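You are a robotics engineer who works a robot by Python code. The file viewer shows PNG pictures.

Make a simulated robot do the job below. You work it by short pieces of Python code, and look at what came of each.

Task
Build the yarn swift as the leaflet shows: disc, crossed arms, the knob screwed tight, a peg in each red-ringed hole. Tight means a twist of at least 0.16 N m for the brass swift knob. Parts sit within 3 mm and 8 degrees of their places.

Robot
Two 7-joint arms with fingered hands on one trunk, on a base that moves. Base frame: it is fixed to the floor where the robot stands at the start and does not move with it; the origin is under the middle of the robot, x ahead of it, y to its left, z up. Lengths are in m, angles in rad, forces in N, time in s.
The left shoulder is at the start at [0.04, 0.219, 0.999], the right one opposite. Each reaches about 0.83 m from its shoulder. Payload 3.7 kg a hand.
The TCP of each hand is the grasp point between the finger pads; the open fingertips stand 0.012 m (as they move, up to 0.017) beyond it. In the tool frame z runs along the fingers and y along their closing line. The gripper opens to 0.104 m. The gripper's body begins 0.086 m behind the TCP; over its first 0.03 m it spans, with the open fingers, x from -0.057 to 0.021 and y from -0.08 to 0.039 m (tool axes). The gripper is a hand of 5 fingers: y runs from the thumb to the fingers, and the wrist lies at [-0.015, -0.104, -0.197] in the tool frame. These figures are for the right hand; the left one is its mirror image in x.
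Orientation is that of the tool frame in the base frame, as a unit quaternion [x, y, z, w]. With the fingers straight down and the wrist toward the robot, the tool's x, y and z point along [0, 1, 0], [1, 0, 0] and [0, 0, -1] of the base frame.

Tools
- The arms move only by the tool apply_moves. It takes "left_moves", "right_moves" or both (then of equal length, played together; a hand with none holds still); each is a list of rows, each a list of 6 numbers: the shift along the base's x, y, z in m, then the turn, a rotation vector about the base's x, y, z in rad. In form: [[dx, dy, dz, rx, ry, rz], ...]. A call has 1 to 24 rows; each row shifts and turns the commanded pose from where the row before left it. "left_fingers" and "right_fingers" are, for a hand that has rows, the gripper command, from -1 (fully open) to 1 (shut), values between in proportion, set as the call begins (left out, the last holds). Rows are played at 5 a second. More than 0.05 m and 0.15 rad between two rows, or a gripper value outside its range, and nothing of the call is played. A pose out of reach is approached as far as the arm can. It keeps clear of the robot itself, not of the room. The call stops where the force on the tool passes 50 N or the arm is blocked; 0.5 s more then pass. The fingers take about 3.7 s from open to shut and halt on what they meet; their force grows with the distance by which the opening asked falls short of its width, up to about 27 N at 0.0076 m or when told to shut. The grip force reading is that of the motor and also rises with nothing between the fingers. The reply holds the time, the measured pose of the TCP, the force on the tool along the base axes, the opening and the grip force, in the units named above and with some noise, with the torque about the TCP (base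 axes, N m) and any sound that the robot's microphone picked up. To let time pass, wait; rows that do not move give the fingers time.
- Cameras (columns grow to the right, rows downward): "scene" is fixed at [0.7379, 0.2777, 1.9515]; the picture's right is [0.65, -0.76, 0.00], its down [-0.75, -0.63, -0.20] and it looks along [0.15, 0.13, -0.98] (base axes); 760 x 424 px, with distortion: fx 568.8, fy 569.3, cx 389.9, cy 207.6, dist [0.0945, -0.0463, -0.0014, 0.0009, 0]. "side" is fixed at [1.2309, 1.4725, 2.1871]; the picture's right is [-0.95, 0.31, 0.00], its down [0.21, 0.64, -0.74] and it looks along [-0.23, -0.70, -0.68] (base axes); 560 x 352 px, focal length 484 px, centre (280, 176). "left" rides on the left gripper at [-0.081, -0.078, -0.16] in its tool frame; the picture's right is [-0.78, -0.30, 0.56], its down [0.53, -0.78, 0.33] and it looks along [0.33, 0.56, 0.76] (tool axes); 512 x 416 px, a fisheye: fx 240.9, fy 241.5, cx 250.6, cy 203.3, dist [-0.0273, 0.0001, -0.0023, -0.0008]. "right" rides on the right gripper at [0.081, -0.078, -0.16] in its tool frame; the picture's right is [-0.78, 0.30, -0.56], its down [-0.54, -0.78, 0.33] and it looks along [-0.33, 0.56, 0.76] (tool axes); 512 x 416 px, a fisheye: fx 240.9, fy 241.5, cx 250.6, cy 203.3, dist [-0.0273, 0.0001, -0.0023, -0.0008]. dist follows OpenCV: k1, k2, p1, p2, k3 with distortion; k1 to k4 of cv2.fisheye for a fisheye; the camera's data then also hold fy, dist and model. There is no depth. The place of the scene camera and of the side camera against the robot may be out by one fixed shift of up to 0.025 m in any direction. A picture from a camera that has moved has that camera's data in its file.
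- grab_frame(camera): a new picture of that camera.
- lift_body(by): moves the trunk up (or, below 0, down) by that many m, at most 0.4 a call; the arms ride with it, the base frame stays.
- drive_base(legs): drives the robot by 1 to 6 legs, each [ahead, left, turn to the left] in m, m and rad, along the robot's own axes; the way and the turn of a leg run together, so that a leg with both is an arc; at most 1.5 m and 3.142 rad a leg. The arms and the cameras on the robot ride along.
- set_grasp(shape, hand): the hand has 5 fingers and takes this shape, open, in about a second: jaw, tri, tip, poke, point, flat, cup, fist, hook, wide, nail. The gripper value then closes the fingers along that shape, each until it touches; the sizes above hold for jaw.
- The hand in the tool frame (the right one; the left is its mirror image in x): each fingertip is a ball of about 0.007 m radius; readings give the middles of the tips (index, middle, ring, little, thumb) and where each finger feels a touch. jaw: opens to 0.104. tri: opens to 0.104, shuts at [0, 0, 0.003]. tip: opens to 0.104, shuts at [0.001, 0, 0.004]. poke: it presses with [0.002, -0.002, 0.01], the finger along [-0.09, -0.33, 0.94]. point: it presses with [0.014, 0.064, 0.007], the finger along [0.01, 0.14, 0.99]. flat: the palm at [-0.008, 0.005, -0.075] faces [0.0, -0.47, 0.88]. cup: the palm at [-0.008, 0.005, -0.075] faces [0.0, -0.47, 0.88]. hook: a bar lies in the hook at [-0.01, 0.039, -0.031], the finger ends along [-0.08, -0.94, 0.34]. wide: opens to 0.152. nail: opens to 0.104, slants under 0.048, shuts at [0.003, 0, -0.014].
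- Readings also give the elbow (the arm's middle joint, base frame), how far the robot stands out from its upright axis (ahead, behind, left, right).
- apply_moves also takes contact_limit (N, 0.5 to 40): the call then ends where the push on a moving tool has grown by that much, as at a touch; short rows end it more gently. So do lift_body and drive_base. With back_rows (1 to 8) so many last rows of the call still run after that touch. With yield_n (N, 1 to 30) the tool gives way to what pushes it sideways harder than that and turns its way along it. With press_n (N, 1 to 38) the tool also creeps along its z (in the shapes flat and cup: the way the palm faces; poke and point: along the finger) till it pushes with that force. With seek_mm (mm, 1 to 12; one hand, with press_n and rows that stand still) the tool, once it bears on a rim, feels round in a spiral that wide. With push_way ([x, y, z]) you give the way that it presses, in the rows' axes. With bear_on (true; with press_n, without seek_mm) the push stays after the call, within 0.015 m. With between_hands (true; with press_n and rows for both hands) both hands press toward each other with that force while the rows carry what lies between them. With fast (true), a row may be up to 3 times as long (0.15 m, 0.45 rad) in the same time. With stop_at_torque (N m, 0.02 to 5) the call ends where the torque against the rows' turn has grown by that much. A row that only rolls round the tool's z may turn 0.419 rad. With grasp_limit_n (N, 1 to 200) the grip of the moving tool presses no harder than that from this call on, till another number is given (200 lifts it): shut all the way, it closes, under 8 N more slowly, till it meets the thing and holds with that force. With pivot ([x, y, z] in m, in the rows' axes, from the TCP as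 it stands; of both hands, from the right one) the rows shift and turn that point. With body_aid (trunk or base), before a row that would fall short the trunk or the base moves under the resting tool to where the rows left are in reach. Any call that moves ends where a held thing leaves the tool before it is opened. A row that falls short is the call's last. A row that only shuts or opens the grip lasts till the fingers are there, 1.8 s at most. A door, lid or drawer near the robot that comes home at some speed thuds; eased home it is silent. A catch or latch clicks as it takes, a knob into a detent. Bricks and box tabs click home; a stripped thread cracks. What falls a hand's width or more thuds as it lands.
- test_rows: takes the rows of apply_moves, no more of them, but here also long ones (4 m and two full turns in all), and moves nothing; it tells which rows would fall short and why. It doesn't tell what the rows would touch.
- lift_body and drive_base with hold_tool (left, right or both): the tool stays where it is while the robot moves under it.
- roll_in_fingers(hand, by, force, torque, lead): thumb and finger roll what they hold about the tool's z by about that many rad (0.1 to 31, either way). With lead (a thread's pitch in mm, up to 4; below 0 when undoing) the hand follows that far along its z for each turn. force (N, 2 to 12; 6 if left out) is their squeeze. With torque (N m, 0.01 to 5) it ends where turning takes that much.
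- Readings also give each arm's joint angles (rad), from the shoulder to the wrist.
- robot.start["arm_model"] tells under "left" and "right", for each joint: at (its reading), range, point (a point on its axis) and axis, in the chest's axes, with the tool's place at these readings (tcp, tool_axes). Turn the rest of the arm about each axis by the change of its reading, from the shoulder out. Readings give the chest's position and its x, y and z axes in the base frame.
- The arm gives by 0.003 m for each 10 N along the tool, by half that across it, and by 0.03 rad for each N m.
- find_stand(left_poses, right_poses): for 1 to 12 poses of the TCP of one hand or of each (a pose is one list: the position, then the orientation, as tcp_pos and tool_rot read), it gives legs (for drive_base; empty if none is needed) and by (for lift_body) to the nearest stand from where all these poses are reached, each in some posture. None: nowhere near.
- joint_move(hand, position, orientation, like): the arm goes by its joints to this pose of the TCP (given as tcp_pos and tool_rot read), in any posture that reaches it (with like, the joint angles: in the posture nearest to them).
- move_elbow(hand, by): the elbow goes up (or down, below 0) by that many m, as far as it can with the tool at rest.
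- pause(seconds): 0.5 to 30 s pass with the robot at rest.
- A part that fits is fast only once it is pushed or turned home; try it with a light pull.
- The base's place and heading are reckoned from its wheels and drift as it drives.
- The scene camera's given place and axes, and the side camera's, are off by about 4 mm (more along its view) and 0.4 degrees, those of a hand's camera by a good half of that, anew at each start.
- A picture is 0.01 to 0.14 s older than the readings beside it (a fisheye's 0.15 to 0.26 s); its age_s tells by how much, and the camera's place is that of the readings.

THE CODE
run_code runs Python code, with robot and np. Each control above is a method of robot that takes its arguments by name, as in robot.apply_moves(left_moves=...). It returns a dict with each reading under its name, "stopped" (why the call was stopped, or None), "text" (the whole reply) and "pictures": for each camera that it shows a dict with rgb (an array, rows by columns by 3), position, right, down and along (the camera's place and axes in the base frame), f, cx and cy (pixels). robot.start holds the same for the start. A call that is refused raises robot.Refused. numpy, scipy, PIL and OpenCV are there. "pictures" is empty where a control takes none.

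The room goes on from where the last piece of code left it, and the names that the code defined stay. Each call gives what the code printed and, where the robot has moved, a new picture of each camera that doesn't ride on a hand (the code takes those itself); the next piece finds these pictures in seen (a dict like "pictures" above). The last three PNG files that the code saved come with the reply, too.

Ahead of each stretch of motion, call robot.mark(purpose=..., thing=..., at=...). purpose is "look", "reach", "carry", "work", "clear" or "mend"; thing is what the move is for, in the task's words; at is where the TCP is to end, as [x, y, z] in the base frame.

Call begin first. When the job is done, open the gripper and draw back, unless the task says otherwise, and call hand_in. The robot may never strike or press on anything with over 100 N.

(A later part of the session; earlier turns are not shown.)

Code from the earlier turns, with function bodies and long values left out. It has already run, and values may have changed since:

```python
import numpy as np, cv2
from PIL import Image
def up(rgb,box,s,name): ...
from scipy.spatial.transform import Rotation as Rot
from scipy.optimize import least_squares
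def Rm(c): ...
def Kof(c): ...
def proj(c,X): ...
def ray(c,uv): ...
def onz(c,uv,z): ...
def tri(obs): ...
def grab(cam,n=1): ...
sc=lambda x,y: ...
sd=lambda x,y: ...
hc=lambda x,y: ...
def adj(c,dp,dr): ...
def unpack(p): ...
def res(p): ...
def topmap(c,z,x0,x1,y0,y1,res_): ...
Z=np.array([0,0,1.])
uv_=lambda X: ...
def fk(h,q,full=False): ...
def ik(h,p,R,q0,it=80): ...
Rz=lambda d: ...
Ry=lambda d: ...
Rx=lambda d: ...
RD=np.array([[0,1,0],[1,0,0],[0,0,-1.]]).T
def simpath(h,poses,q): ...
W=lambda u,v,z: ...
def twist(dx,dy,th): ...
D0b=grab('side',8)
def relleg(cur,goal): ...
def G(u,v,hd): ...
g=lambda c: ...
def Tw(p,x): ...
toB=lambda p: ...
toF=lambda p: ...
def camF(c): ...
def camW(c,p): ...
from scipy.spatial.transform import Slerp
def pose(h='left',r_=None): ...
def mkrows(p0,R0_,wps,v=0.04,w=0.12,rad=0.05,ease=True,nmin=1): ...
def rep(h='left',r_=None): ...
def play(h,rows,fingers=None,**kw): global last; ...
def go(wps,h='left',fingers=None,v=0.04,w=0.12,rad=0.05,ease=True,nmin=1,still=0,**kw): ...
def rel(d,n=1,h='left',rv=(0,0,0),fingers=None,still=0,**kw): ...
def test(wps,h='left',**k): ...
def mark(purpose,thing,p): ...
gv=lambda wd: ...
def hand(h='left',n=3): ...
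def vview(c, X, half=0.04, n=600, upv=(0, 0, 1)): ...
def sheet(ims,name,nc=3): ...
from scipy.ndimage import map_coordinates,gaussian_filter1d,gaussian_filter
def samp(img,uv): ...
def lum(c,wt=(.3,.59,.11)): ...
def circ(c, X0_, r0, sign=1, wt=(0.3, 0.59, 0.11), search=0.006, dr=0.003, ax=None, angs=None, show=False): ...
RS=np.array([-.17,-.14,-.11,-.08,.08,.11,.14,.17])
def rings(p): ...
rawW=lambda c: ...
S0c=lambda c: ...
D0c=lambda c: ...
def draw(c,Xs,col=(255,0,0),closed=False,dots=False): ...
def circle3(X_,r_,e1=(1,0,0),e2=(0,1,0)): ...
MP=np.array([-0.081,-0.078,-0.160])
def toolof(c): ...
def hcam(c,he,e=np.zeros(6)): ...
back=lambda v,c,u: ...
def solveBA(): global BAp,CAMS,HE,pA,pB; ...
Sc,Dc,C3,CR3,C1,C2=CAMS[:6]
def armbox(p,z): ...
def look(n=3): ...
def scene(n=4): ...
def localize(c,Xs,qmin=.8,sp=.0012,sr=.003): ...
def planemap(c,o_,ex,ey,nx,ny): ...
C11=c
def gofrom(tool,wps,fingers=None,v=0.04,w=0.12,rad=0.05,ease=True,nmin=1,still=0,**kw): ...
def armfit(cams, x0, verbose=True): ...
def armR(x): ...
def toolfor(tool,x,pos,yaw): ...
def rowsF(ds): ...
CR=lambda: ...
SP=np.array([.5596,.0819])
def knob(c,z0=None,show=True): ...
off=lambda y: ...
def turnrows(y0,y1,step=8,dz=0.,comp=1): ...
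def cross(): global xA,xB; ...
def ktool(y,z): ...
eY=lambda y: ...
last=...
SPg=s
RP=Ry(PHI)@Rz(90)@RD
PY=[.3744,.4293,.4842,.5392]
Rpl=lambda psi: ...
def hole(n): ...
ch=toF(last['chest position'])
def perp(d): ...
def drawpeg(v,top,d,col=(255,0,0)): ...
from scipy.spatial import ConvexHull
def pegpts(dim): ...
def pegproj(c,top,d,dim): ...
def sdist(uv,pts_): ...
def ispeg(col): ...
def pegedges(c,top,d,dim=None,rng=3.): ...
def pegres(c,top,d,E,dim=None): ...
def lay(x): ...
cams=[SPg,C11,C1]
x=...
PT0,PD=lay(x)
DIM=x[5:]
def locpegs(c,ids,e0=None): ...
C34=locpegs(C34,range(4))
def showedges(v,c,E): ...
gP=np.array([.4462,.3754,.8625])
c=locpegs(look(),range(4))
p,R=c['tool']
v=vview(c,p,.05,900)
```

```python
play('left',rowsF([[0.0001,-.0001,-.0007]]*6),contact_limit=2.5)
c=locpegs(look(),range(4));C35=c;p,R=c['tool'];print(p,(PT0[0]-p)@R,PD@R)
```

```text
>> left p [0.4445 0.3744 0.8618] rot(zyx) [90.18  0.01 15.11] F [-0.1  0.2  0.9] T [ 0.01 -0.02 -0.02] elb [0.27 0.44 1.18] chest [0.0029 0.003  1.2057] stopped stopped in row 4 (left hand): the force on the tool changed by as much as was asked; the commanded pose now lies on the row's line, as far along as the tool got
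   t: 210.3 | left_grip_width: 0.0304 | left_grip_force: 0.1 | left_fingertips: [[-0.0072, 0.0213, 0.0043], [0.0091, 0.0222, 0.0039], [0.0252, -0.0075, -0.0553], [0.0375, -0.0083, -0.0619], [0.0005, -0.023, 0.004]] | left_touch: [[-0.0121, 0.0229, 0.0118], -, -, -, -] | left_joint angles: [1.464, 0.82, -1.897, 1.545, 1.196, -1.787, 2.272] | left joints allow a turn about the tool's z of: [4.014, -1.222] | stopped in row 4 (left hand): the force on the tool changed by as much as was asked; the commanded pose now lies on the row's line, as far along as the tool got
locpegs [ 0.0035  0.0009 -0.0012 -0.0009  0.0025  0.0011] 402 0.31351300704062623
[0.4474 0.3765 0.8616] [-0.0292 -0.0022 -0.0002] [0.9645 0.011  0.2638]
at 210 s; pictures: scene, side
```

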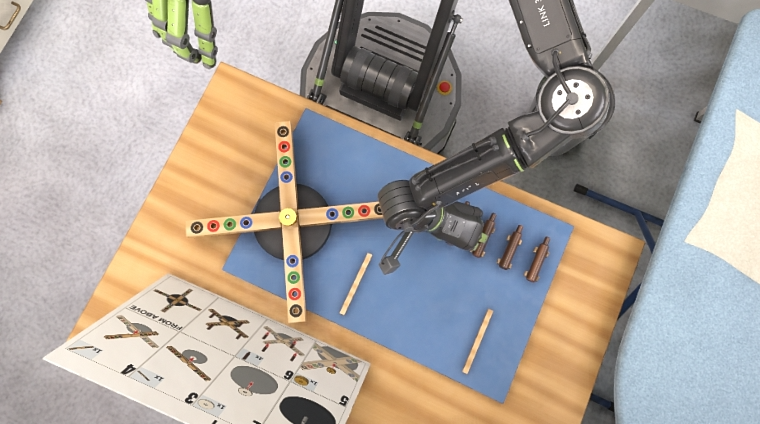

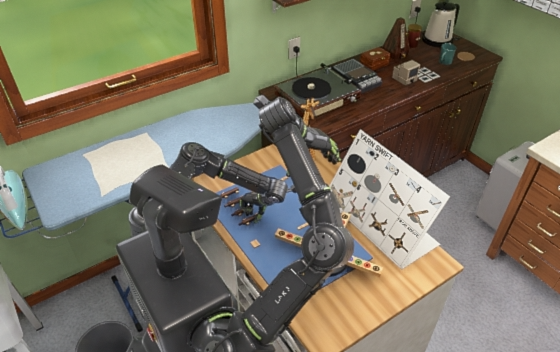

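```python
rel([-.0004,-.0006,0.0001],1,fingers=1,grasp_limit_n=12,still=7)
def pegfit(c,pt,pd,others=(),sig=(.003,.0006,.003,.012,.08),show=True,rngs=(4,2.5,2)):
    # peg (top, direction) in the tool frame; parameters: shift at the grip (3), yaw, pitch
    p,R=c['tool'];g0=pt+.03*pd;e2=np.array([0,1.,0]);e3=np.cross(pd,e2)
    def un(y):
        d=pd+y[3]*e2+y[4]*e3;d/=np.linalg.norm(d);return g0+y[0]*pd+y[1]*e2+y[2]*e3-.03*d,d
    y=np.zeros(5)
    for rng in rngs:
        t,d=un(y);EE=[(cc,pegedges(cc,p+R@t,R@d,rng=rng if cc is c else min(rng,2))) for cc in(c,*others)]
        def rs(y):
            t,d=un(y);return np.r_[.3*y/np.array(sig),np.concatenate([pegres(cc,p+R@t,R@d,E) for cc,E in EE])*.5]
        o=least_squares(rs,y,x_scale=.001,loss='cauchy',f_scale=.3);y=o.x
    t,d=un(y);print('peg top',t,'dir',d,'phi',round(np.degrees(np.arctan2(d[2],d[0])),1),'tip',t+DIM[3]*d,'n',len(o.fun)-5,'med',round(np.median(np.abs(o.fun[5:]))*2,2))
    if show:
        ims=[]
        for cc,E in EE:
            v=vview(cc,p+R@(t+.035*d),.05,800,upv=-R[:,2] if cc is c else (1,0,0));drawpeg(v,p+R@t,R@d);showedges(v,cc,E);ims.append(v)
        sheet(ims,'b.png')
    return t,d
c=locpegs(look(),range(1,4));C36=c;p,R=c['tool'];print(p,(PT0[0]-p)@R,PD@R)
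pt,pd=pegfit(c,(PT0[0]-p)@R,PD@R)
```

```text
>> left p [0.4428 0.3752 0.8619] rot(zyx) [90.27 -0.14 15.19] F [-0.2  2.3  3.2] T [0.04 0.02 0.04] elb [0.27 0.44 1.17] chest [0.0024 0.0033 1.2057] stopped None
   t: 213.2 | left_mean force: [1.24, -1.78, 3.37] | left_grip_width: 0.0094 | left_grip_force: 11.8 | left_fingertips: [[-0.0088, 0.011, 0.0047], [0.0092, 0.0093, 0.0042], [0.0255, -0.0057, -0.0645], [0.0382, -0.0069, -0.0699], [0.0003, -0.0167, 0.003]] | left_touch: [[-0.0105, 0.0065, 0.0058], [0.008, 0.0052, 0.0055], -, -, [0.0007, -0.0123, 0.0059]] | left_joint angles: [1.466, 0.82, -1.897, 1.546, 1.197, -1.792, 2.274] | left joints allow a turn about the tool's z of: [4.538, -1.222]
locpegs [ 0.0046  0.0004  0.0009 -0.001   0.0005  0.0024] 319 0.3671050364176267
[0.4468 0.3758 0.8629] [-0.0301 -0.0017  0.0009] [0.9647 0.0141 0.2629]
peg top [-0.0306 -0.0041 -0.0016] dir [0.9568 0.0125 0.2906] phi 16.9 tip [ 0.0563 -0.003   0.0247] n 54 med 0.2
at 213 s; pictures: scene, side, b.png
```

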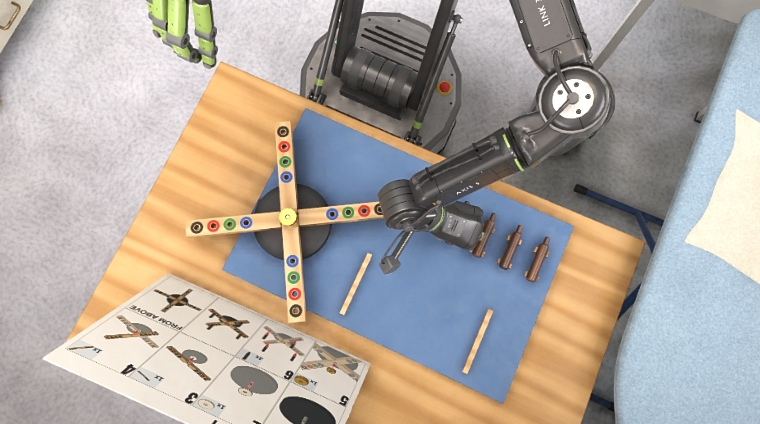

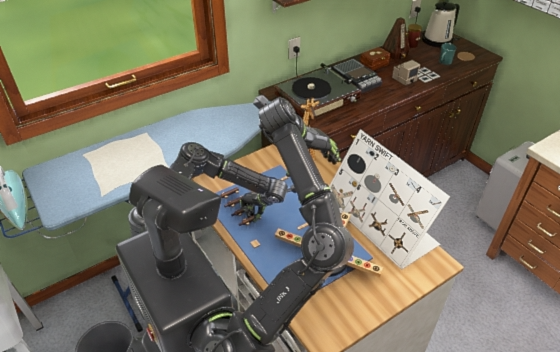

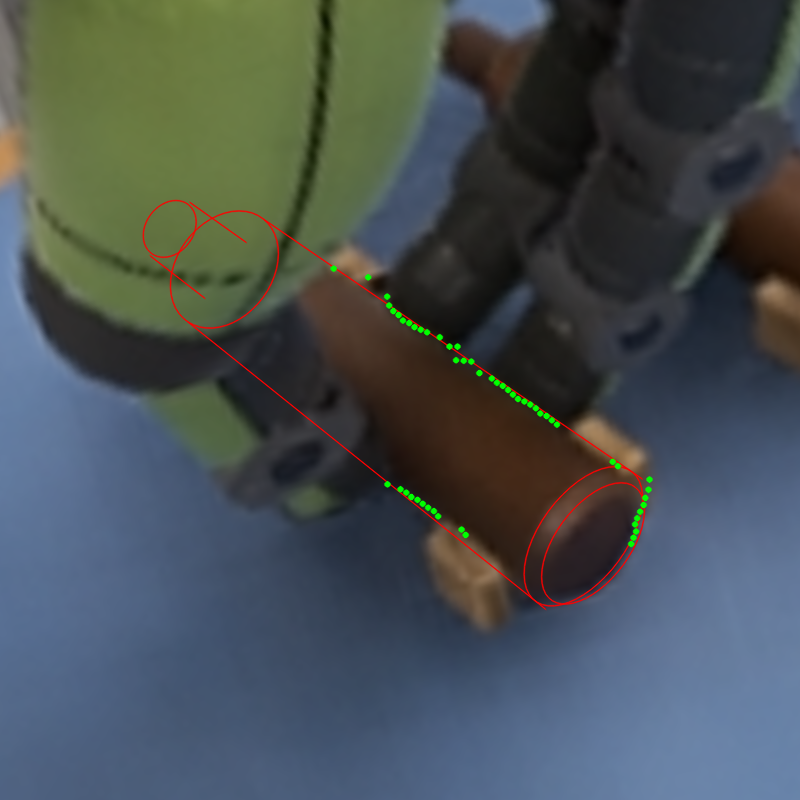

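```python
mark('carry','peg',np.r_[hole('A-')[:2],.936])
rel([0,0.0005,0.055],5,still=1)
c=locpegs(look(),range(1,4));C37=c;p,R=c['tool'];print(p)
s=scene();S37=s
pt,pd=pegfit(c,pt,pd,others=(s,))
def rcam(n=3):
    c=camF(grab('right',n));c['pose']=pose('right');return c
def side(n=4):
    c=rawW(grab('side',n));ref=rawW(D0b);d=dict(c)
    d['position']=Dc['position']+c['position']-ref['position'];d['right'],d['down'],d['along']=Rm(c)@Rm(ref).T@Rm(Dc);return d
rc=dict(CR3);rc['rgb']=rcam()['rgb'];dc=side()
ims=[vview(cc,p+R@(pt+.05*pd),.07,700) for cc in(rc,dc)]
for v in ims:drawpeg(v,p+R@pt,R@pd)
sheet(ims,'a.png')
```

```text
>> left p [0.4419 0.3732 0.9184] rot(zyx) [90.18  0.01 15.11] F [-0.1 -0.1  0.2] T [0.04 0.01 0.01] elb [0.26 0.45 1.21] chest [0.0019 0.0025 1.2072] stopped None
   t: 214.7 | left_grip_width: 0.0087 | left_grip_force: 8.6 | left_fingertips: [[-0.0085, 0.0087, 0.0049], [0.009, 0.0084, 0.004], [0.025, -0.0044, -0.0663], [0.037, -0.0057, -0.0717], [0.001, -0.018, 0.003]] | left_touch: [[-0.0086, 0.0041, 0.0055], [0.0091, 0.0039, 0.0056], -, -, [0.0005, -0.0127, 0.005]] | left_joint angles: [1.587, 0.859, -1.894, 1.623, 1.257, -1.88, 2.255] | left joints allow a turn about the tool's z of: [4.538, -1.222]
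locpegs [ 0.0041  0.0007 -0.0006  0.0006 -0.      0.0009] 350 0.31260222300234375
[0.446  0.3745 0.9174]
peg top [-0.0307 -0.0069 -0.0035] dir [0.9682 0.014  0.2499] phi 14.5 tip [ 0.0572 -0.0057  0.0192] n 112 med 0.24
at 215 s; pictures: scene, side, b.png, a.png
```

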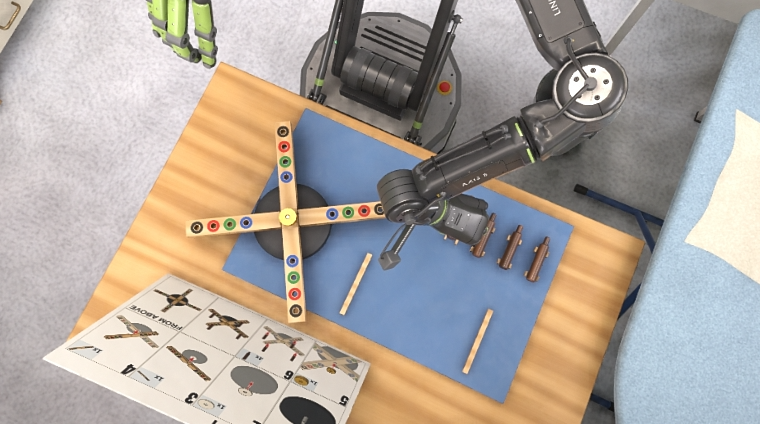

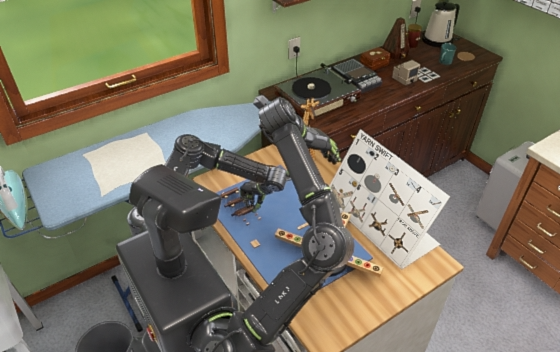

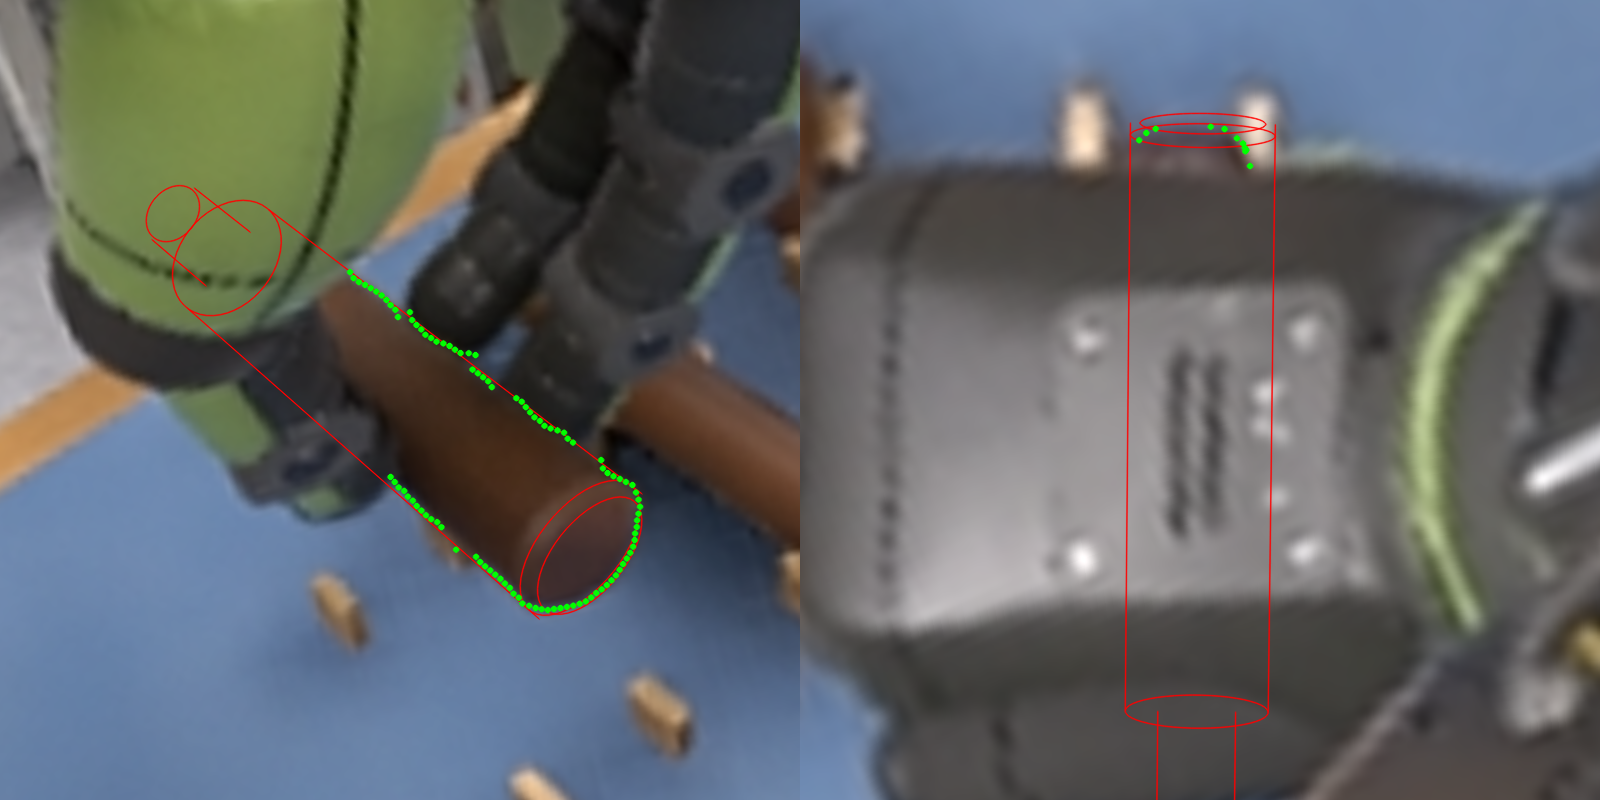

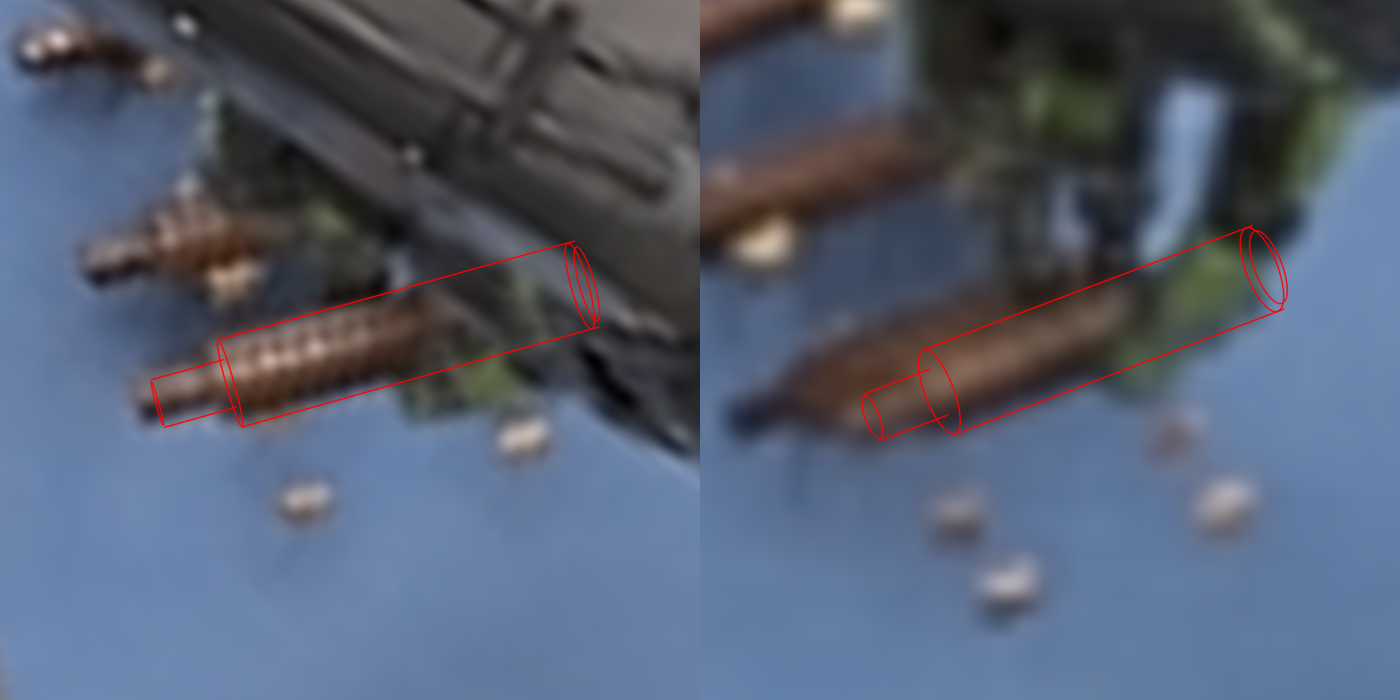

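```python
MPr=MP*[-1,1,1];MRr=np.array([[-0.777,0.296,-0.556],[-0.534,-0.778,0.332],[-0.334,0.555,0.762]]);u_,s_,v_=np.linalg.svd(MRr);MRr=u_@v_
RO=Rz(48)@Ry(-35)@RD;pO=np.array([.535,-.235,.925])
fc=dict(CR3);fc['position']=pO+RO@MPr;fc['right'],fc['down'],fc['along']=MRr@RO.T;print(fc['position'])
im=CR3['rgb'].copy();fc['rgb']=im
for n in('A-','B+','B-','A+'):print(n,hole(n),proj(fc,[hole(n),hole(n)+[0,0,.1]]).ravel());draw(fc,[hole(n),hole(n)+[0,0,.1]])
draw(fc,CR(),(0,255,0),dots=True);up(im,(0,0,512,416),2,'a.png')
wr=[([.50,-.225,1.16],Rz(20)@Ry(-30)@RD),(pO,RO)];test(wr,'right')
for o_ in simpath('right',[('w',np.array(a)-ch,b) for a,b in wr],last['right_joint angles']):print(*o_)
```

```text
[ 0.3706 -0.2965  1.0113]
A- [ 0.6298 -0.0393  0.8904] [195.1206 162.0294 233.748  111.0242]
B+ [0.6805 0.1525 0.89  ] [174.1558 117.6473 200.3135  81.5617]
B- [0.4387 0.0114 0.89  ] [ 79.8376 110.171  118.3904  40.7335]
A+ [0.4892 0.2028 0.8904] [ 98.9417  79.301  125.5622  36.5653]
10 every row is in reach
right fingertips at the last pose, as now bent (base frame): [[0.7, 0.804, 0.957], [0.683, 0.808, 0.957], [0.668, 0.816, 0.96], [0.658, 0.833, 0.974], [0.728, 0.896, 0.891]]
w 0.0 0.29 [ 1.77  1.31 -1.54  2.22 -2.17  0.79 -2.29] [ 0.14 -0.52  0.02]
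w 0.0 0.35 [ 1.51  1.12 -2.11  1.61 -2.51 -0.39 -2.41] [ 0.19 -0.5  -0.02]
at 215 s; pictures: scene, side, a.png
```

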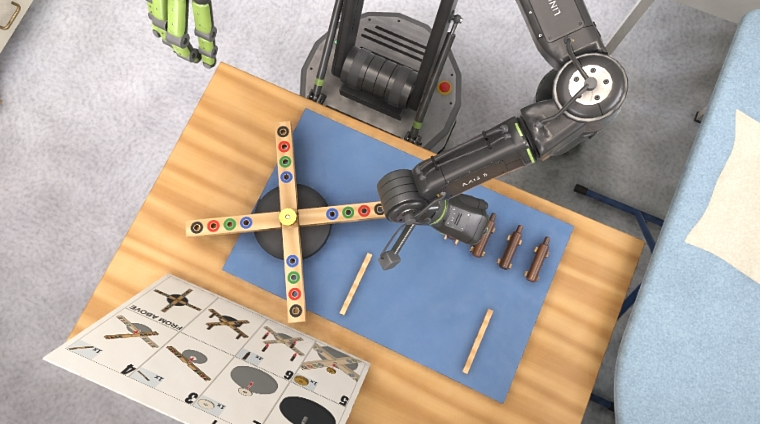

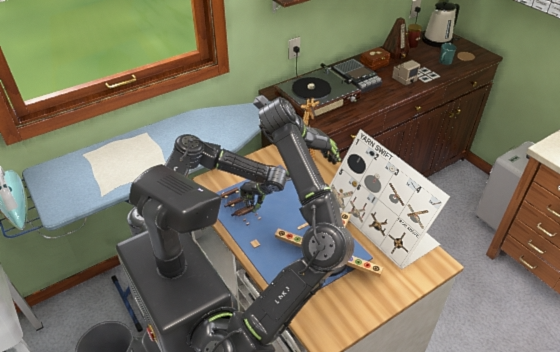

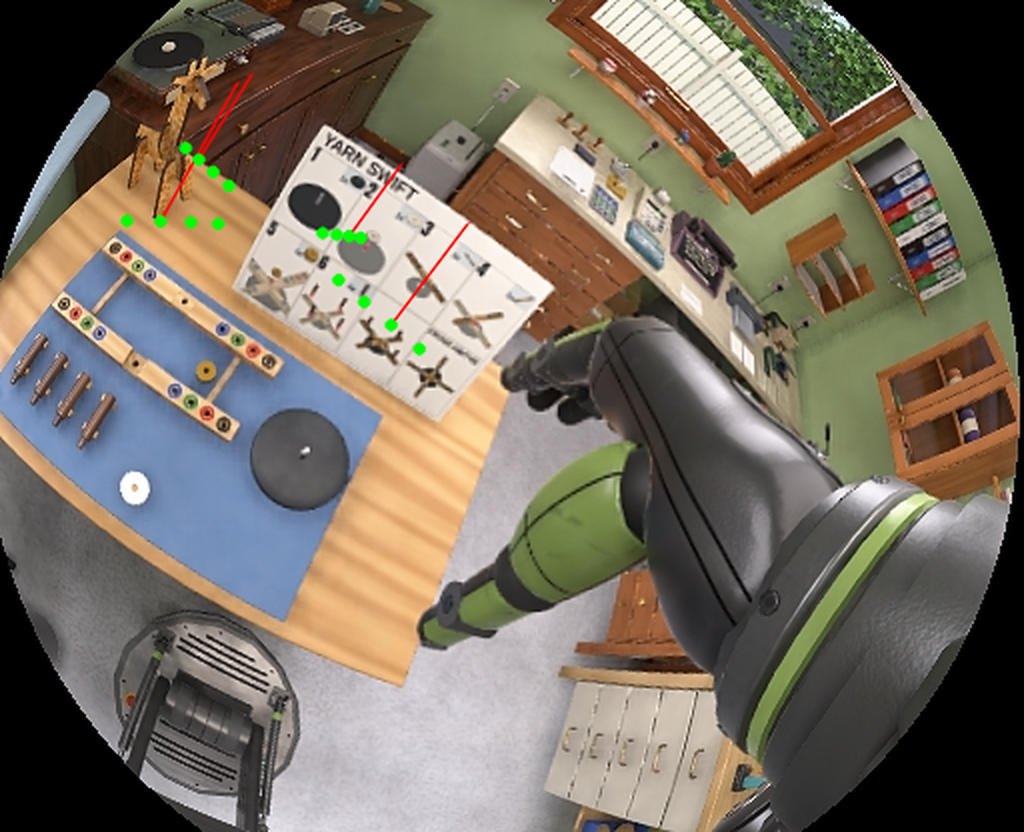

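```python
RO=Rz(56)@Ry(-25)@RD;pO=np.array([.425,-.31,1.02])-RO@MPr;print(pO)
fc['position']=pO+RO@MPr;fc['right'],fc['down'],fc['along']=MRr@RO.T
for n in('A-','B+','B-','A+'):print(n,proj(fc,[hole(n),hole(n)+[0,0,.1]]).ravel())
wr=[([.52,-.22,1.14],Rz(25)@Ry(-20)@RD),(pO,RO)];test(wr,'right')
for o_ in simpath('right',[('w',np.array(a)-ch,b) for a,b in wr],last['right_joint angles']):print(*o_)
def pegtool(pt,pd,tip,psi):
    R=Rpl(psi);a=R@pd;ax=np.cross(a,-Z);R=Rot.from_rotvec(ax/max(np.linalg.norm(ax),1e-9)*np.arcsin(np.linalg.norm(ax))).as_matrix()@R
    return np.array(tip)-R@(pt+DIM[3]*pd),R
pt=np.array([-.029,-.0047,.0]);
psi=-28
w2=pegtool(pt,pd,hole('A-')+[0,0,.06],psi);w3=pegtool(pt,pd,hole('A-')+[0,0,.018],psi)
w1=([.48,.34,.985],Slerp([0,1],Rot.from_matrix([RP,w2[1]]))(.25).as_matrix());test([w1,w2,w3]);print(w2,w3)
```

```text
[ 0.5695 -0.2406  0.908 ]
A- [212.962  135.9654 255.6791  83.7839]
B+ [204.4646  92.8874 232.4799  57.3649]
B- [ 94.1344  77.8155 130.9528  10.6588]
A+ [127.3007  51.8863 153.8038  10.8876]
10 right hand would fall short: row 8, 9, 10 (row 8: joint 7 at its end (1 is at the shoulder); short by 0.028 m and 0.087 rad; another posture of the arm reaches the last pose; with body_aid the robot looks for a place from which the rows are in reach)
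right fingertips at the last pose, as now bent (base frame): [[0.671, 0.79, 0.931], [0.654, 0.793, 0.931], [0.638, 0.798, 0.934], [0.625, 0.811, 0.951], [0.688, 0.895, 0.883]]
w 0.0 0.43 [ 1.79  1.19 -1.56  2.03 -1.87  0.84 -2.58] [ 0.17 -0.51  0.03]
w 0.373 0.0 [ 0.67  0.64 -0.35  1.19 -1.51  1.12 -3.  ] [ 0.21 -0.41 -0.19]
10 every row is in reach
left fingertips at the last pose, as now bent (base frame): [[0.694, 0.617, 0.979], [0.698, 0.617, 0.961], [0.771, 0.622, 0.963], [0.779, 0.623, 0.953], [0.7, 0.644, 0.97]]
(array([ 0.6254, -0.0321,  1.013 ]), array([[-0.2271,  0.4695,  0.8532],
       [ 0.1054,  0.8828, -0.4577],
       [-0.9682, -0.014 , -0.2499]])) (array([ 0.6254, -0.0321,  0.971 ]), array([[-0.2271,  0.4695,  0.8532],
       [ 0.1054,  0.8828, -0.4577],
       [-0.9682, -0.014 , -0.2499]]))
at 215 s; pictures: scene, side
```

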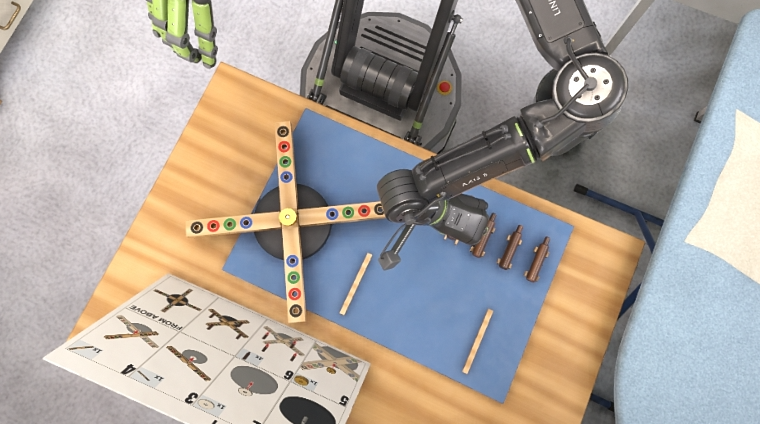

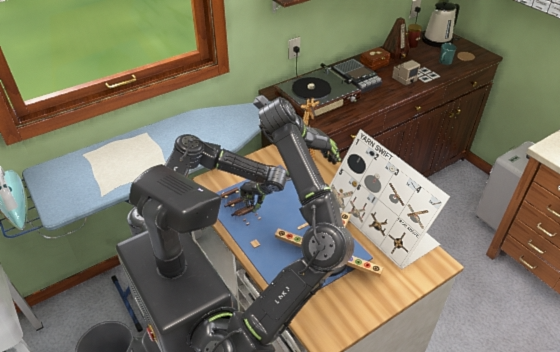

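```python
for yw,pi_,ro,cz in[(54,-35,0,1.01),(54,-40,0,1.0),(50,-30,10,1.03),(52,-35,-8,1.01)]:
    RO=Rz(yw)@Ry(pi_)@Rx(ro)@RD;pO=np.array([.425,-.31,cz])-RO@MPr;print('==',yw,pi_,ro,pO)
    fc['position']=pO+RO@MPr;fc['right'],fc['down'],fc['along']=MRr@RO.T
    print([proj(fc,[hole(n),hole(n)+[0,0,.1]]).ravel().round() for n in('A-','B-','A+')])
    wr=[([.52,-.22,1.14],Rz(22)@Ry(pi_)@Rx(ro)@RD),(pO,RO)];test(wr,'right')
    for o_ in simpath('right',[('w',np.array(a)-ch,b) for a,b in wr],last['right_joint angles']):print(*o_)
```

```text
== 54 -35 0 [ 0.582  -0.2317  0.9237]
[array([186., 161., 227., 106.]), array([ 67., 102., 105.,  32.]), array([ 99.,  78., 125.,  36.])]
10 every row is in reach
right fingertips at the last pose, as now bent (base frame): [[0.662, 0.782, 0.956], [0.645, 0.785, 0.956], [0.629, 0.791, 0.959], [0.618, 0.807, 0.973], [0.68, 0.877, 0.889]]
w 0.0 0.33 [ 1.63  1.31 -1.52  2.19 -2.38  0.63 -2.2 ] [ 0.14 -0.52  0.01]
w 0.0 0.3 [ 1.57  0.91 -2.24  1.3  -2.56 -0.63 -2.24] [ 0.25 -0.46 -0.01]
== 54 -40 0 [ 0.5861 -0.2261  0.9276]
[array([177., 173., 218., 117.]), array([ 59., 112.,  98.,  42.]), array([ 89.,  91., 116.,  48.])]
10 every row is in reach
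right fingertips at the last pose, as now bent (base frame): [[0.661, 0.778, 0.964], [0.644, 0.781, 0.964], [0.629, 0.788, 0.967], [0.617, 0.805, 0.98], [0.678, 0.867, 0.889]]
w 0.0 0.28 [ 1.5   1.34 -1.45  2.22 -2.58  0.57 -2.06] [ 0.13 -0.53 -0.  ]
w 0.0 0.33 [ 1.47  0.92 -2.13  1.27 -2.54 -0.68 -2.3 ] [ 0.24 -0.46 -0.03]
== 50 -30 10 [ 0.5634 -0.2259  0.9204]
[array([205., 163., 238., 105.]), array([ 80., 125., 104.,  53.]), array([109.,  92., 127.,  47.])]
10 right hand would fall short: row 8, 9, 10 (row 8: joint 7 at its end (1 is at the shoulder); short by 0.047 m and 0.122 rad; another posture of the arm reaches the last pose; with body_aid the robot looks for a place from which the rows are in reach)
right fingertips at the last pose, as now bent (base frame): [[0.678, 0.782, 0.949], [0.661, 0.785, 0.946], [0.645, 0.791, 0.947], [0.631, 0.806, 0.96], [0.704, 0.88, 0.89]]
w 0.0 0.45 [ 1.67  1.31 -1.53  2.06 -1.89  0.54 -2.54] [ 0.14 -0.52  0.01]
w 0.351 0.0 [ 0.62  0.54 -0.16  1.18 -1.54  1.22 -3.  ] [ 0.21 -0.38 -0.21]
== 52 -35 -8 [ 0.5971 -0.2562  0.9342]
[array([158., 140., 204.,  88.]), array([46., 74., 92.,  6.]), array([ 80.,  51., 112.,  10.])]
10 every row is in reach
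right fingertips at the last pose, as now bent (base frame): [[0.637, 0.799, 0.966], [0.621, 0.804, 0.967], [0.606, 0.812, 0.973], [0.598, 0.828, 0.989], [0.659, 0.894, 0.9]]
w 0.0 0.26 [ 1.66  1.26 -1.55  2.25 -2.55  0.8  -2.1 ] [ 0.15 -0.52  0.01]
w 0.0 0.35 [ 1.55  0.99 -2.14  1.38 -2.51 -0.47 -2.39] [ 0.23 -0.48 -0.02]
at 215 s; pictures: scene, side
```

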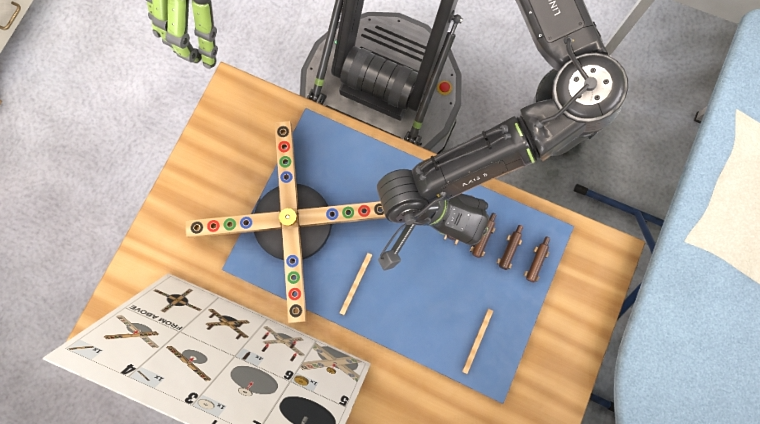

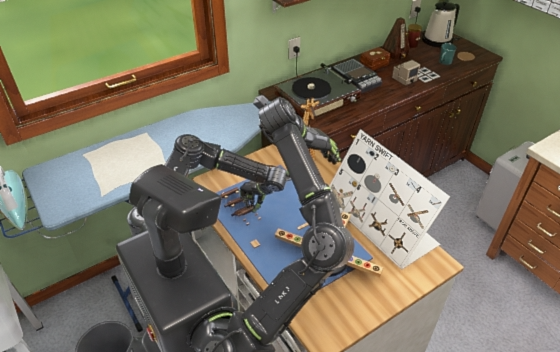

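```python
RO=Rz(53)@Ry(-38)@RD;pO=np.array([.425,-.31,1.005])-RO@MPr
wr=[([.52,-.22,1.14],Rz(22)@Ry(-38)@RD),(pO,RO)]
mark('look','peg tenon and red-ringed holes',pO)
go(wr,h='right',v=.04,w=.11,rad=.1,still=1);rep('left')
s=cross();RC0=rcam(6);up(RC0['rgb'],(0,0,512,416),2.5,'a.png')
v=vview(RC0,[.55,.05,.89],.19,1500)
for x in CR():draw(v,circle3(x,.0112))
for z in(.9075,.8955):draw(v,circle3([*SP,z],.016))
Image.fromarray(v['rgb'][400:1100]).save('b.png')
```

```text
>> right p [ 0.5871 -0.2326  0.9284] rot(zyx) [ 52.65 -38.01   0.29] F [ 0.5 -1.2 -0.5] T [-0.   -0.01  0.02] elb [ 0.24 -0.46  1.19] chest [0.0031 0.001  1.2072] stopped None
   t: 219.4 | right_grip_width: 0.1039 | right_grip_force: 0.1 | right_fingertips: [[0.0055, 0.0581, 0.0029], [-0.0111, 0.058, 0.0045], [-0.0274, 0.0584, 0.0001], [-0.043, 0.056, -0.019], [0.0008, -0.0593, 0.0021]] | right_joint angles: [1.555, 0.92, -2.22, 1.309, -2.492, -0.653, -2.3] | right joints allow a turn about the tool's z of: [0.524, -1.222]
>> left p [0.4436 0.3728 0.9191] rot(zyx) [90.17 -0.1  15.08] F [-0.4  0.5  0.3] T [0.02 0.02 0.  ] elb [0.26 0.45 1.21] chest [0.0031 0.001  1.2072] stopped None
   t: 219.4 | left_grip_width: 0.0096 | left_grip_force: 8.0 | left_fingertips: [[-0.0085, 0.0087, 0.0049], [0.009, 0.0084, 0.004], [0.025, -0.0044, -0.0663], [0.037, -0.0057, -0.0717], [-0.0002, -0.0177, 0.0031]] | left_touch: [[-0.0085, 0.0046, 0.005], [0.0092, 0.0043, 0.007], -, -, [-0.0012, -0.0127, 0.005]] | left_joint angles: [1.578, 0.86, -1.887, 1.623, 1.251, -1.881, 2.253]
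arm [0.5595 0.0818 0.8906] [30.1276  0.1814] [(0, 0), (0, 1), (0, 2), (0, 3), (0, 4), (0, 5), (0, 6)] rms 0.023047778769931943
arm [0.5596 0.0819 0.8903] [-59.7137  -0.2723] [(0, 0), (0, 1), (0, 2), (0, 3), (0, 4), (0, 5), (0, 6), (0, 7)] rms 0.039660573929803634
at 219 s; pictures: scene, side, a.png, b.png
```

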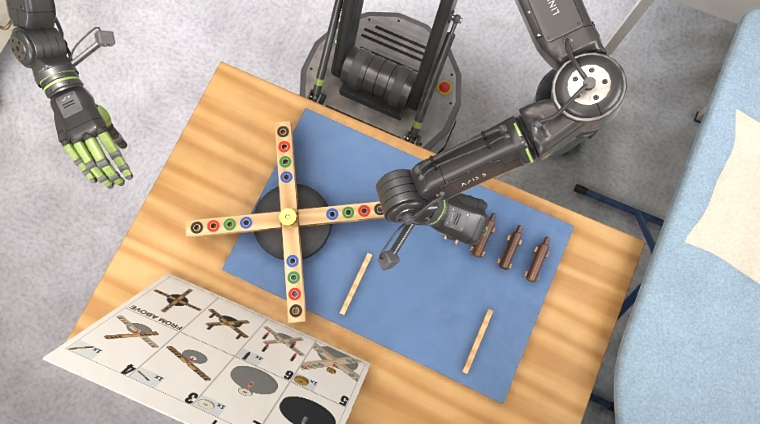

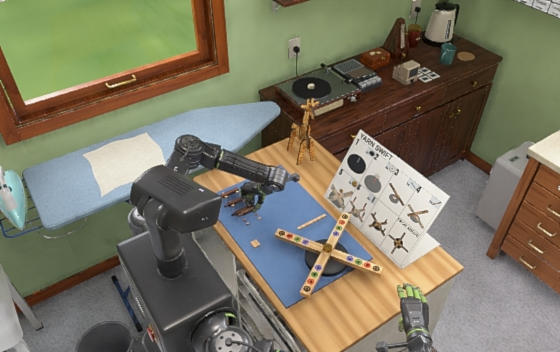

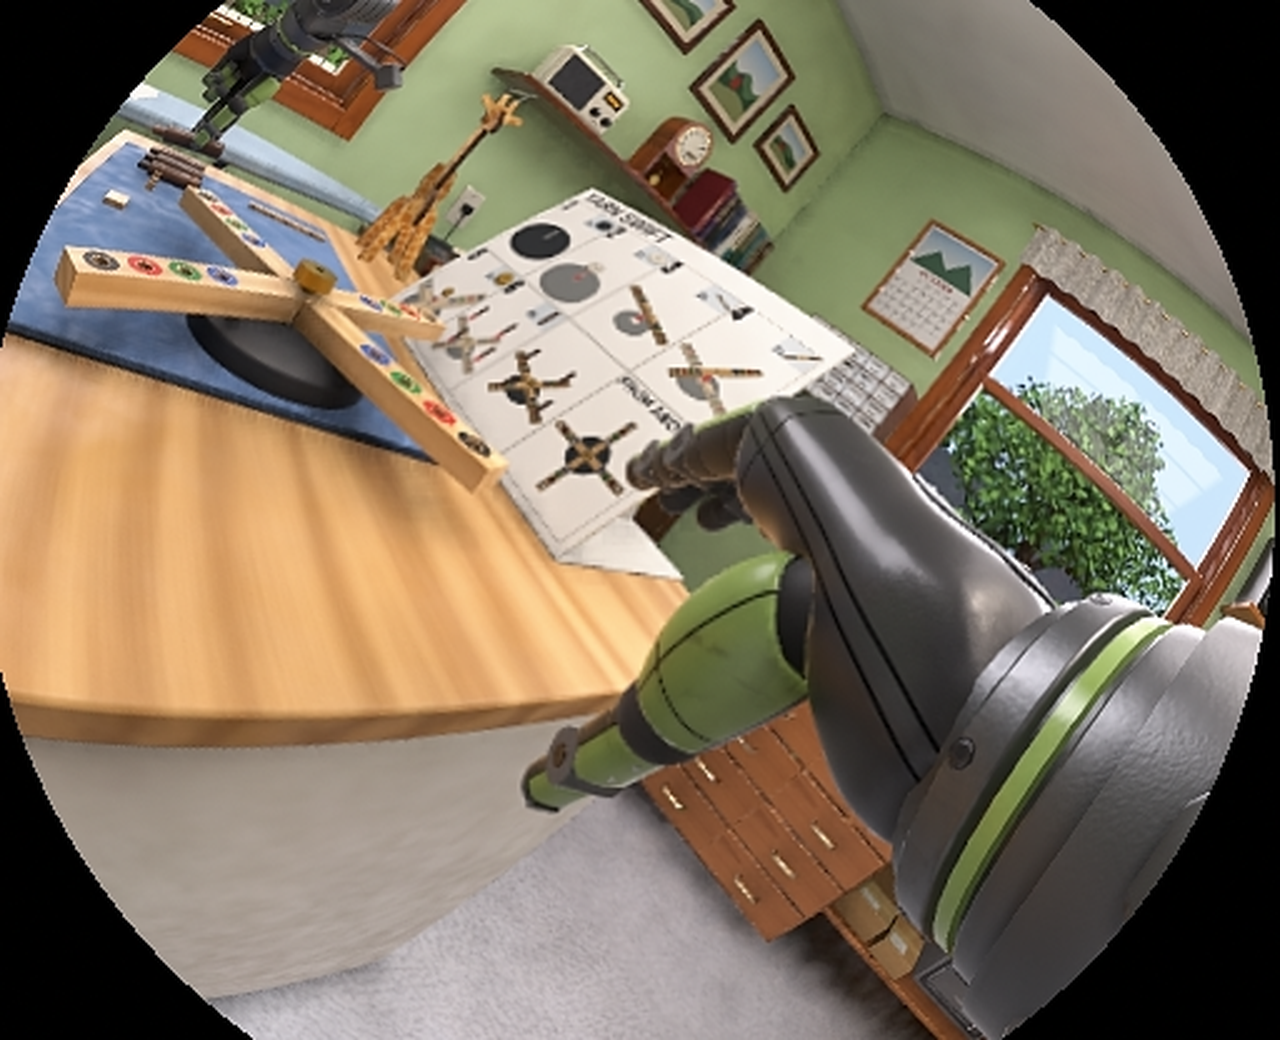

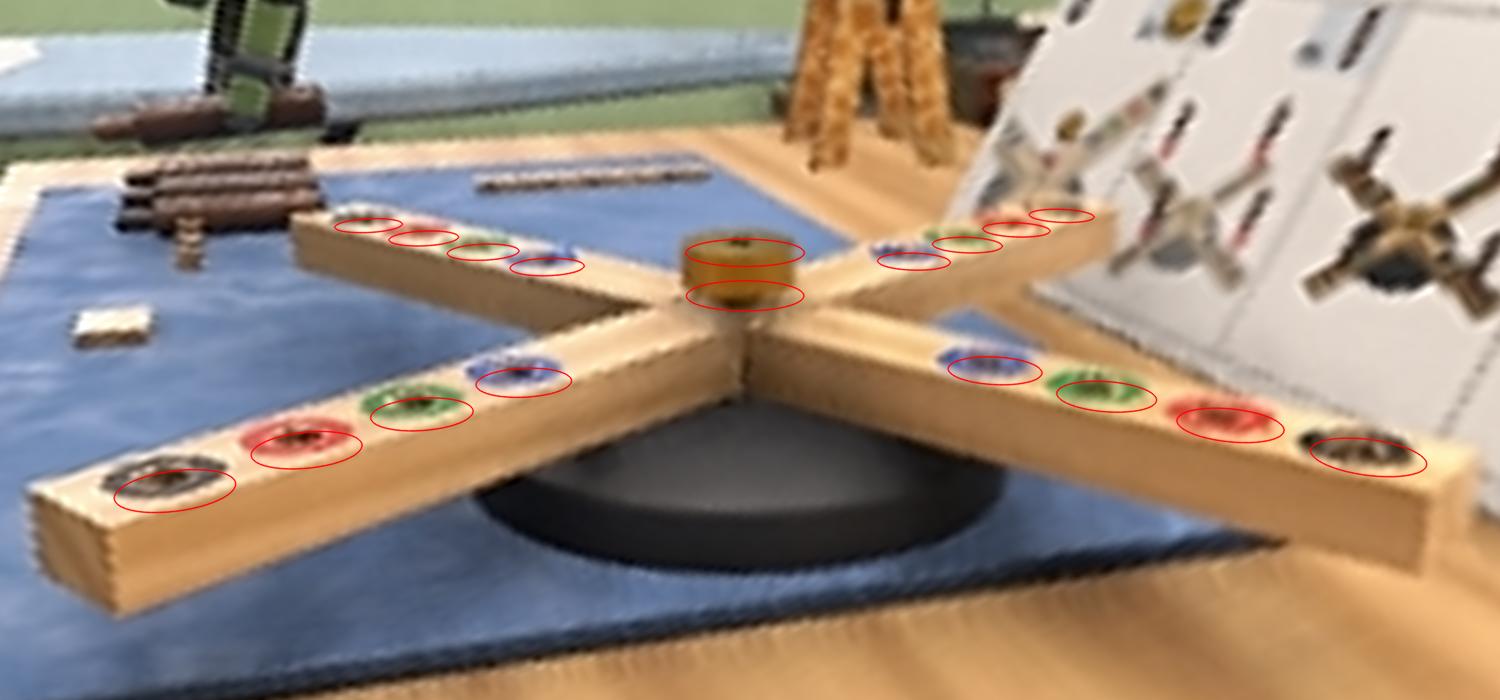

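```python
def nonwood(c):
    im=c['rgb'].astype(float)+1;sm=im.sum(2,keepdims=True);ch_=im/sm
    return ch_,sm[...,0]/3
_g=np.array([(r_*np.cos(a),r_*np.sin(a),0) for r_ in(.002,.0045,.0065,.0085,.0102) for a in np.linspace(0,2*np.pi,int(r_*3000),endpoint=False)])
def blob(c,x,k,feat,rng=3.):
    F=feat[k];uv=proj(c,x+_g);u0=proj(c,x)[0];best=np.zeros(2)
    for r_,st in[(rng,.5),(.5,.1)]:
        g_=np.arange(-r_,r_+1e-6,st);of=best+np.array([(a,b) for a in g_ for b in g_])
        sc_=np.nan_to_num(samp(F,(uv[None]+of[:,None]).reshape(-1,2))).reshape(len(of),-1).mean(1);best=of[np.argmax(sc_)]
    return u0+best,sc_.max()
def feats(c):
    im=c['rgb'].astype(float)+1;r_,g_,b_=im[...,0],im[...,1],im[...,2]
    return [np.clip((200-r_)/120,0,1),np.clip((r_/g_-1.3)/.7,0,1),np.clip((g_/r_-.85)/.45,0,1)*(g_>b_)*(g_>70),np.clip((b_/r_-.62)/.8,0,1)*(b_>90)]
EO=np.zeros(6)
def obsv(c=None,rng=2.,verbose=True,first=False):
    global EO
    c=c or rcam(4);c0=adj(c,EO[:3],EO[3:]);ft=feats(c);ob=[]
    for i,x in enumerate(CR2()):
        k=[0,1,2,3,3,2,1,0][i%8]
        if k==0:continue
        u,q=blob(c0,x,k,ft,rng)
        if q>.22:ob.append((x,u,q))
    Xo=np.array([o[0] for o in ob]);uo=np.array([o[1] for o in ob]);w_=np.array([min(o[2],.6)/.6 for o in ob])[:,None];k=3 if first else 1
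    o=least_squares(lambda e:np.r_[(e-EO)[:3]/.001/k,(e-EO)[3:]/.002/k,(w_*(proj(adj(c,e[:3],e[3:]),Xo)-uo)).ravel()/.2],EO,x_scale=.001,loss='soft_l1')
    if verbose:print('obs n',len(ob),o.x,'med',np.median(np.abs(o.fun[6:]))*.2)
    if first:EO=o.x
    return adj(c,o.x[:3],o.x[3:])
def rg5(x):
    e=np.array([-np.sin(x[3])*np.cos(x[4]),np.cos(x[3])*np.cos(x[4]),np.sin(x[4])]);return x[:3]+np.outer(RS,e)
CR2=lambda:CR()
O0=obsv(RC0,3.,first=True)
c=look();pt,pd=pegfit(c,pt,pd,show=False)
w2=pegtool(pt,pd,hole('A-')+[0,0,.06],psi);w3=pegtool(pt,pd,hole('A-')+[0,0,.016],psi)
w1=([.48,.34,.985],Slerp([0,1],Rot.from_matrix([RP,w2[1]]))(.25).as_matrix())
mark('carry','peg',w3[0]-[0,0,.032])
go([w1,w2,w3],v=.03,w=.115,rad=.05,still=1)
s=cross();O1=obsv();c=look();C38=c
up(c['rgb'],(0,0,512,416),2.5,'a.png')
p,R=c['tool'];v=vview(O1,hole('A-')+[0,0,.04],.08,900);drawpeg(v,p+R@pt,R@pd)
for x in CR():draw(v,circle3(x,.0112),(0,255,255))
v2=vview(s,p,.08,900,upv=(1,0,0));drawpeg(v2,p+R@pt,R@pd)
sheet([v,v2],'b.png')
```

```text
obs n 11 [ 0.0013 -0.0012 -0.0002 -0.0074 -0.0029 -0.0002] med 0.1454521016676864
peg top [-0.0316 -0.0077 -0.007 ] dir [0.9536 0.0155 0.3006] phi 17.5 tip [ 0.055  -0.0063  0.0203] n 101 med 0.14
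>> left p [ 0.631  -0.0292  0.964 ] rot(zyx) [ 61.85   0.66 -72.61] F [0.  0.1 0.3] T [-0.02 -0.01  0.02] elb [0.29 0.24 1.01] chest [ 0.0023 -0.0007  1.2062] stopped None
   t: 224.8 | left_grip_width: 0.0097 | left_grip_force: 12.2 | left_fingertips: [[-0.0085, 0.0087, 0.0049], [0.0097, 0.0083, 0.0025], [0.025, -0.0044, -0.0663], [0.037, -0.0057, -0.0717], [0.0002, -0.0166, 0.0026]] | left_touch: [[-0.0089, 0.0041, 0.005], [0.0094, 0.0037, 0.0045], -, -, [0.0003, -0.012, 0.0033]] | left_joint angles: [0.871, 0.119, -1.278, 1.433, -0.45, -1.386, 2.861] | left joints allow a turn about the tool's z of: [4.014, -1.396]
arm [0.5595 0.0818 0.8905] [30.1105  0.4011] [(0, 4), (0, 5), (0, 6), (0, 7)] rms 0.011415840034354627
arm [0.5596 0.0819 0.8903] [-59.7107  -0.27  ] [(0, 0), (0, 1), (0, 2), (0, 3), (0, 4), (0, 5), (0, 6), (0, 7)] rms 0.039222592480220704
obs n 10 [ 0.0005 -0.0002 -0.0005 -0.008  -0.0014  0.0013] med 0.2828069675450204
at 225 s; pictures: scene, side, a.png, b.png
```

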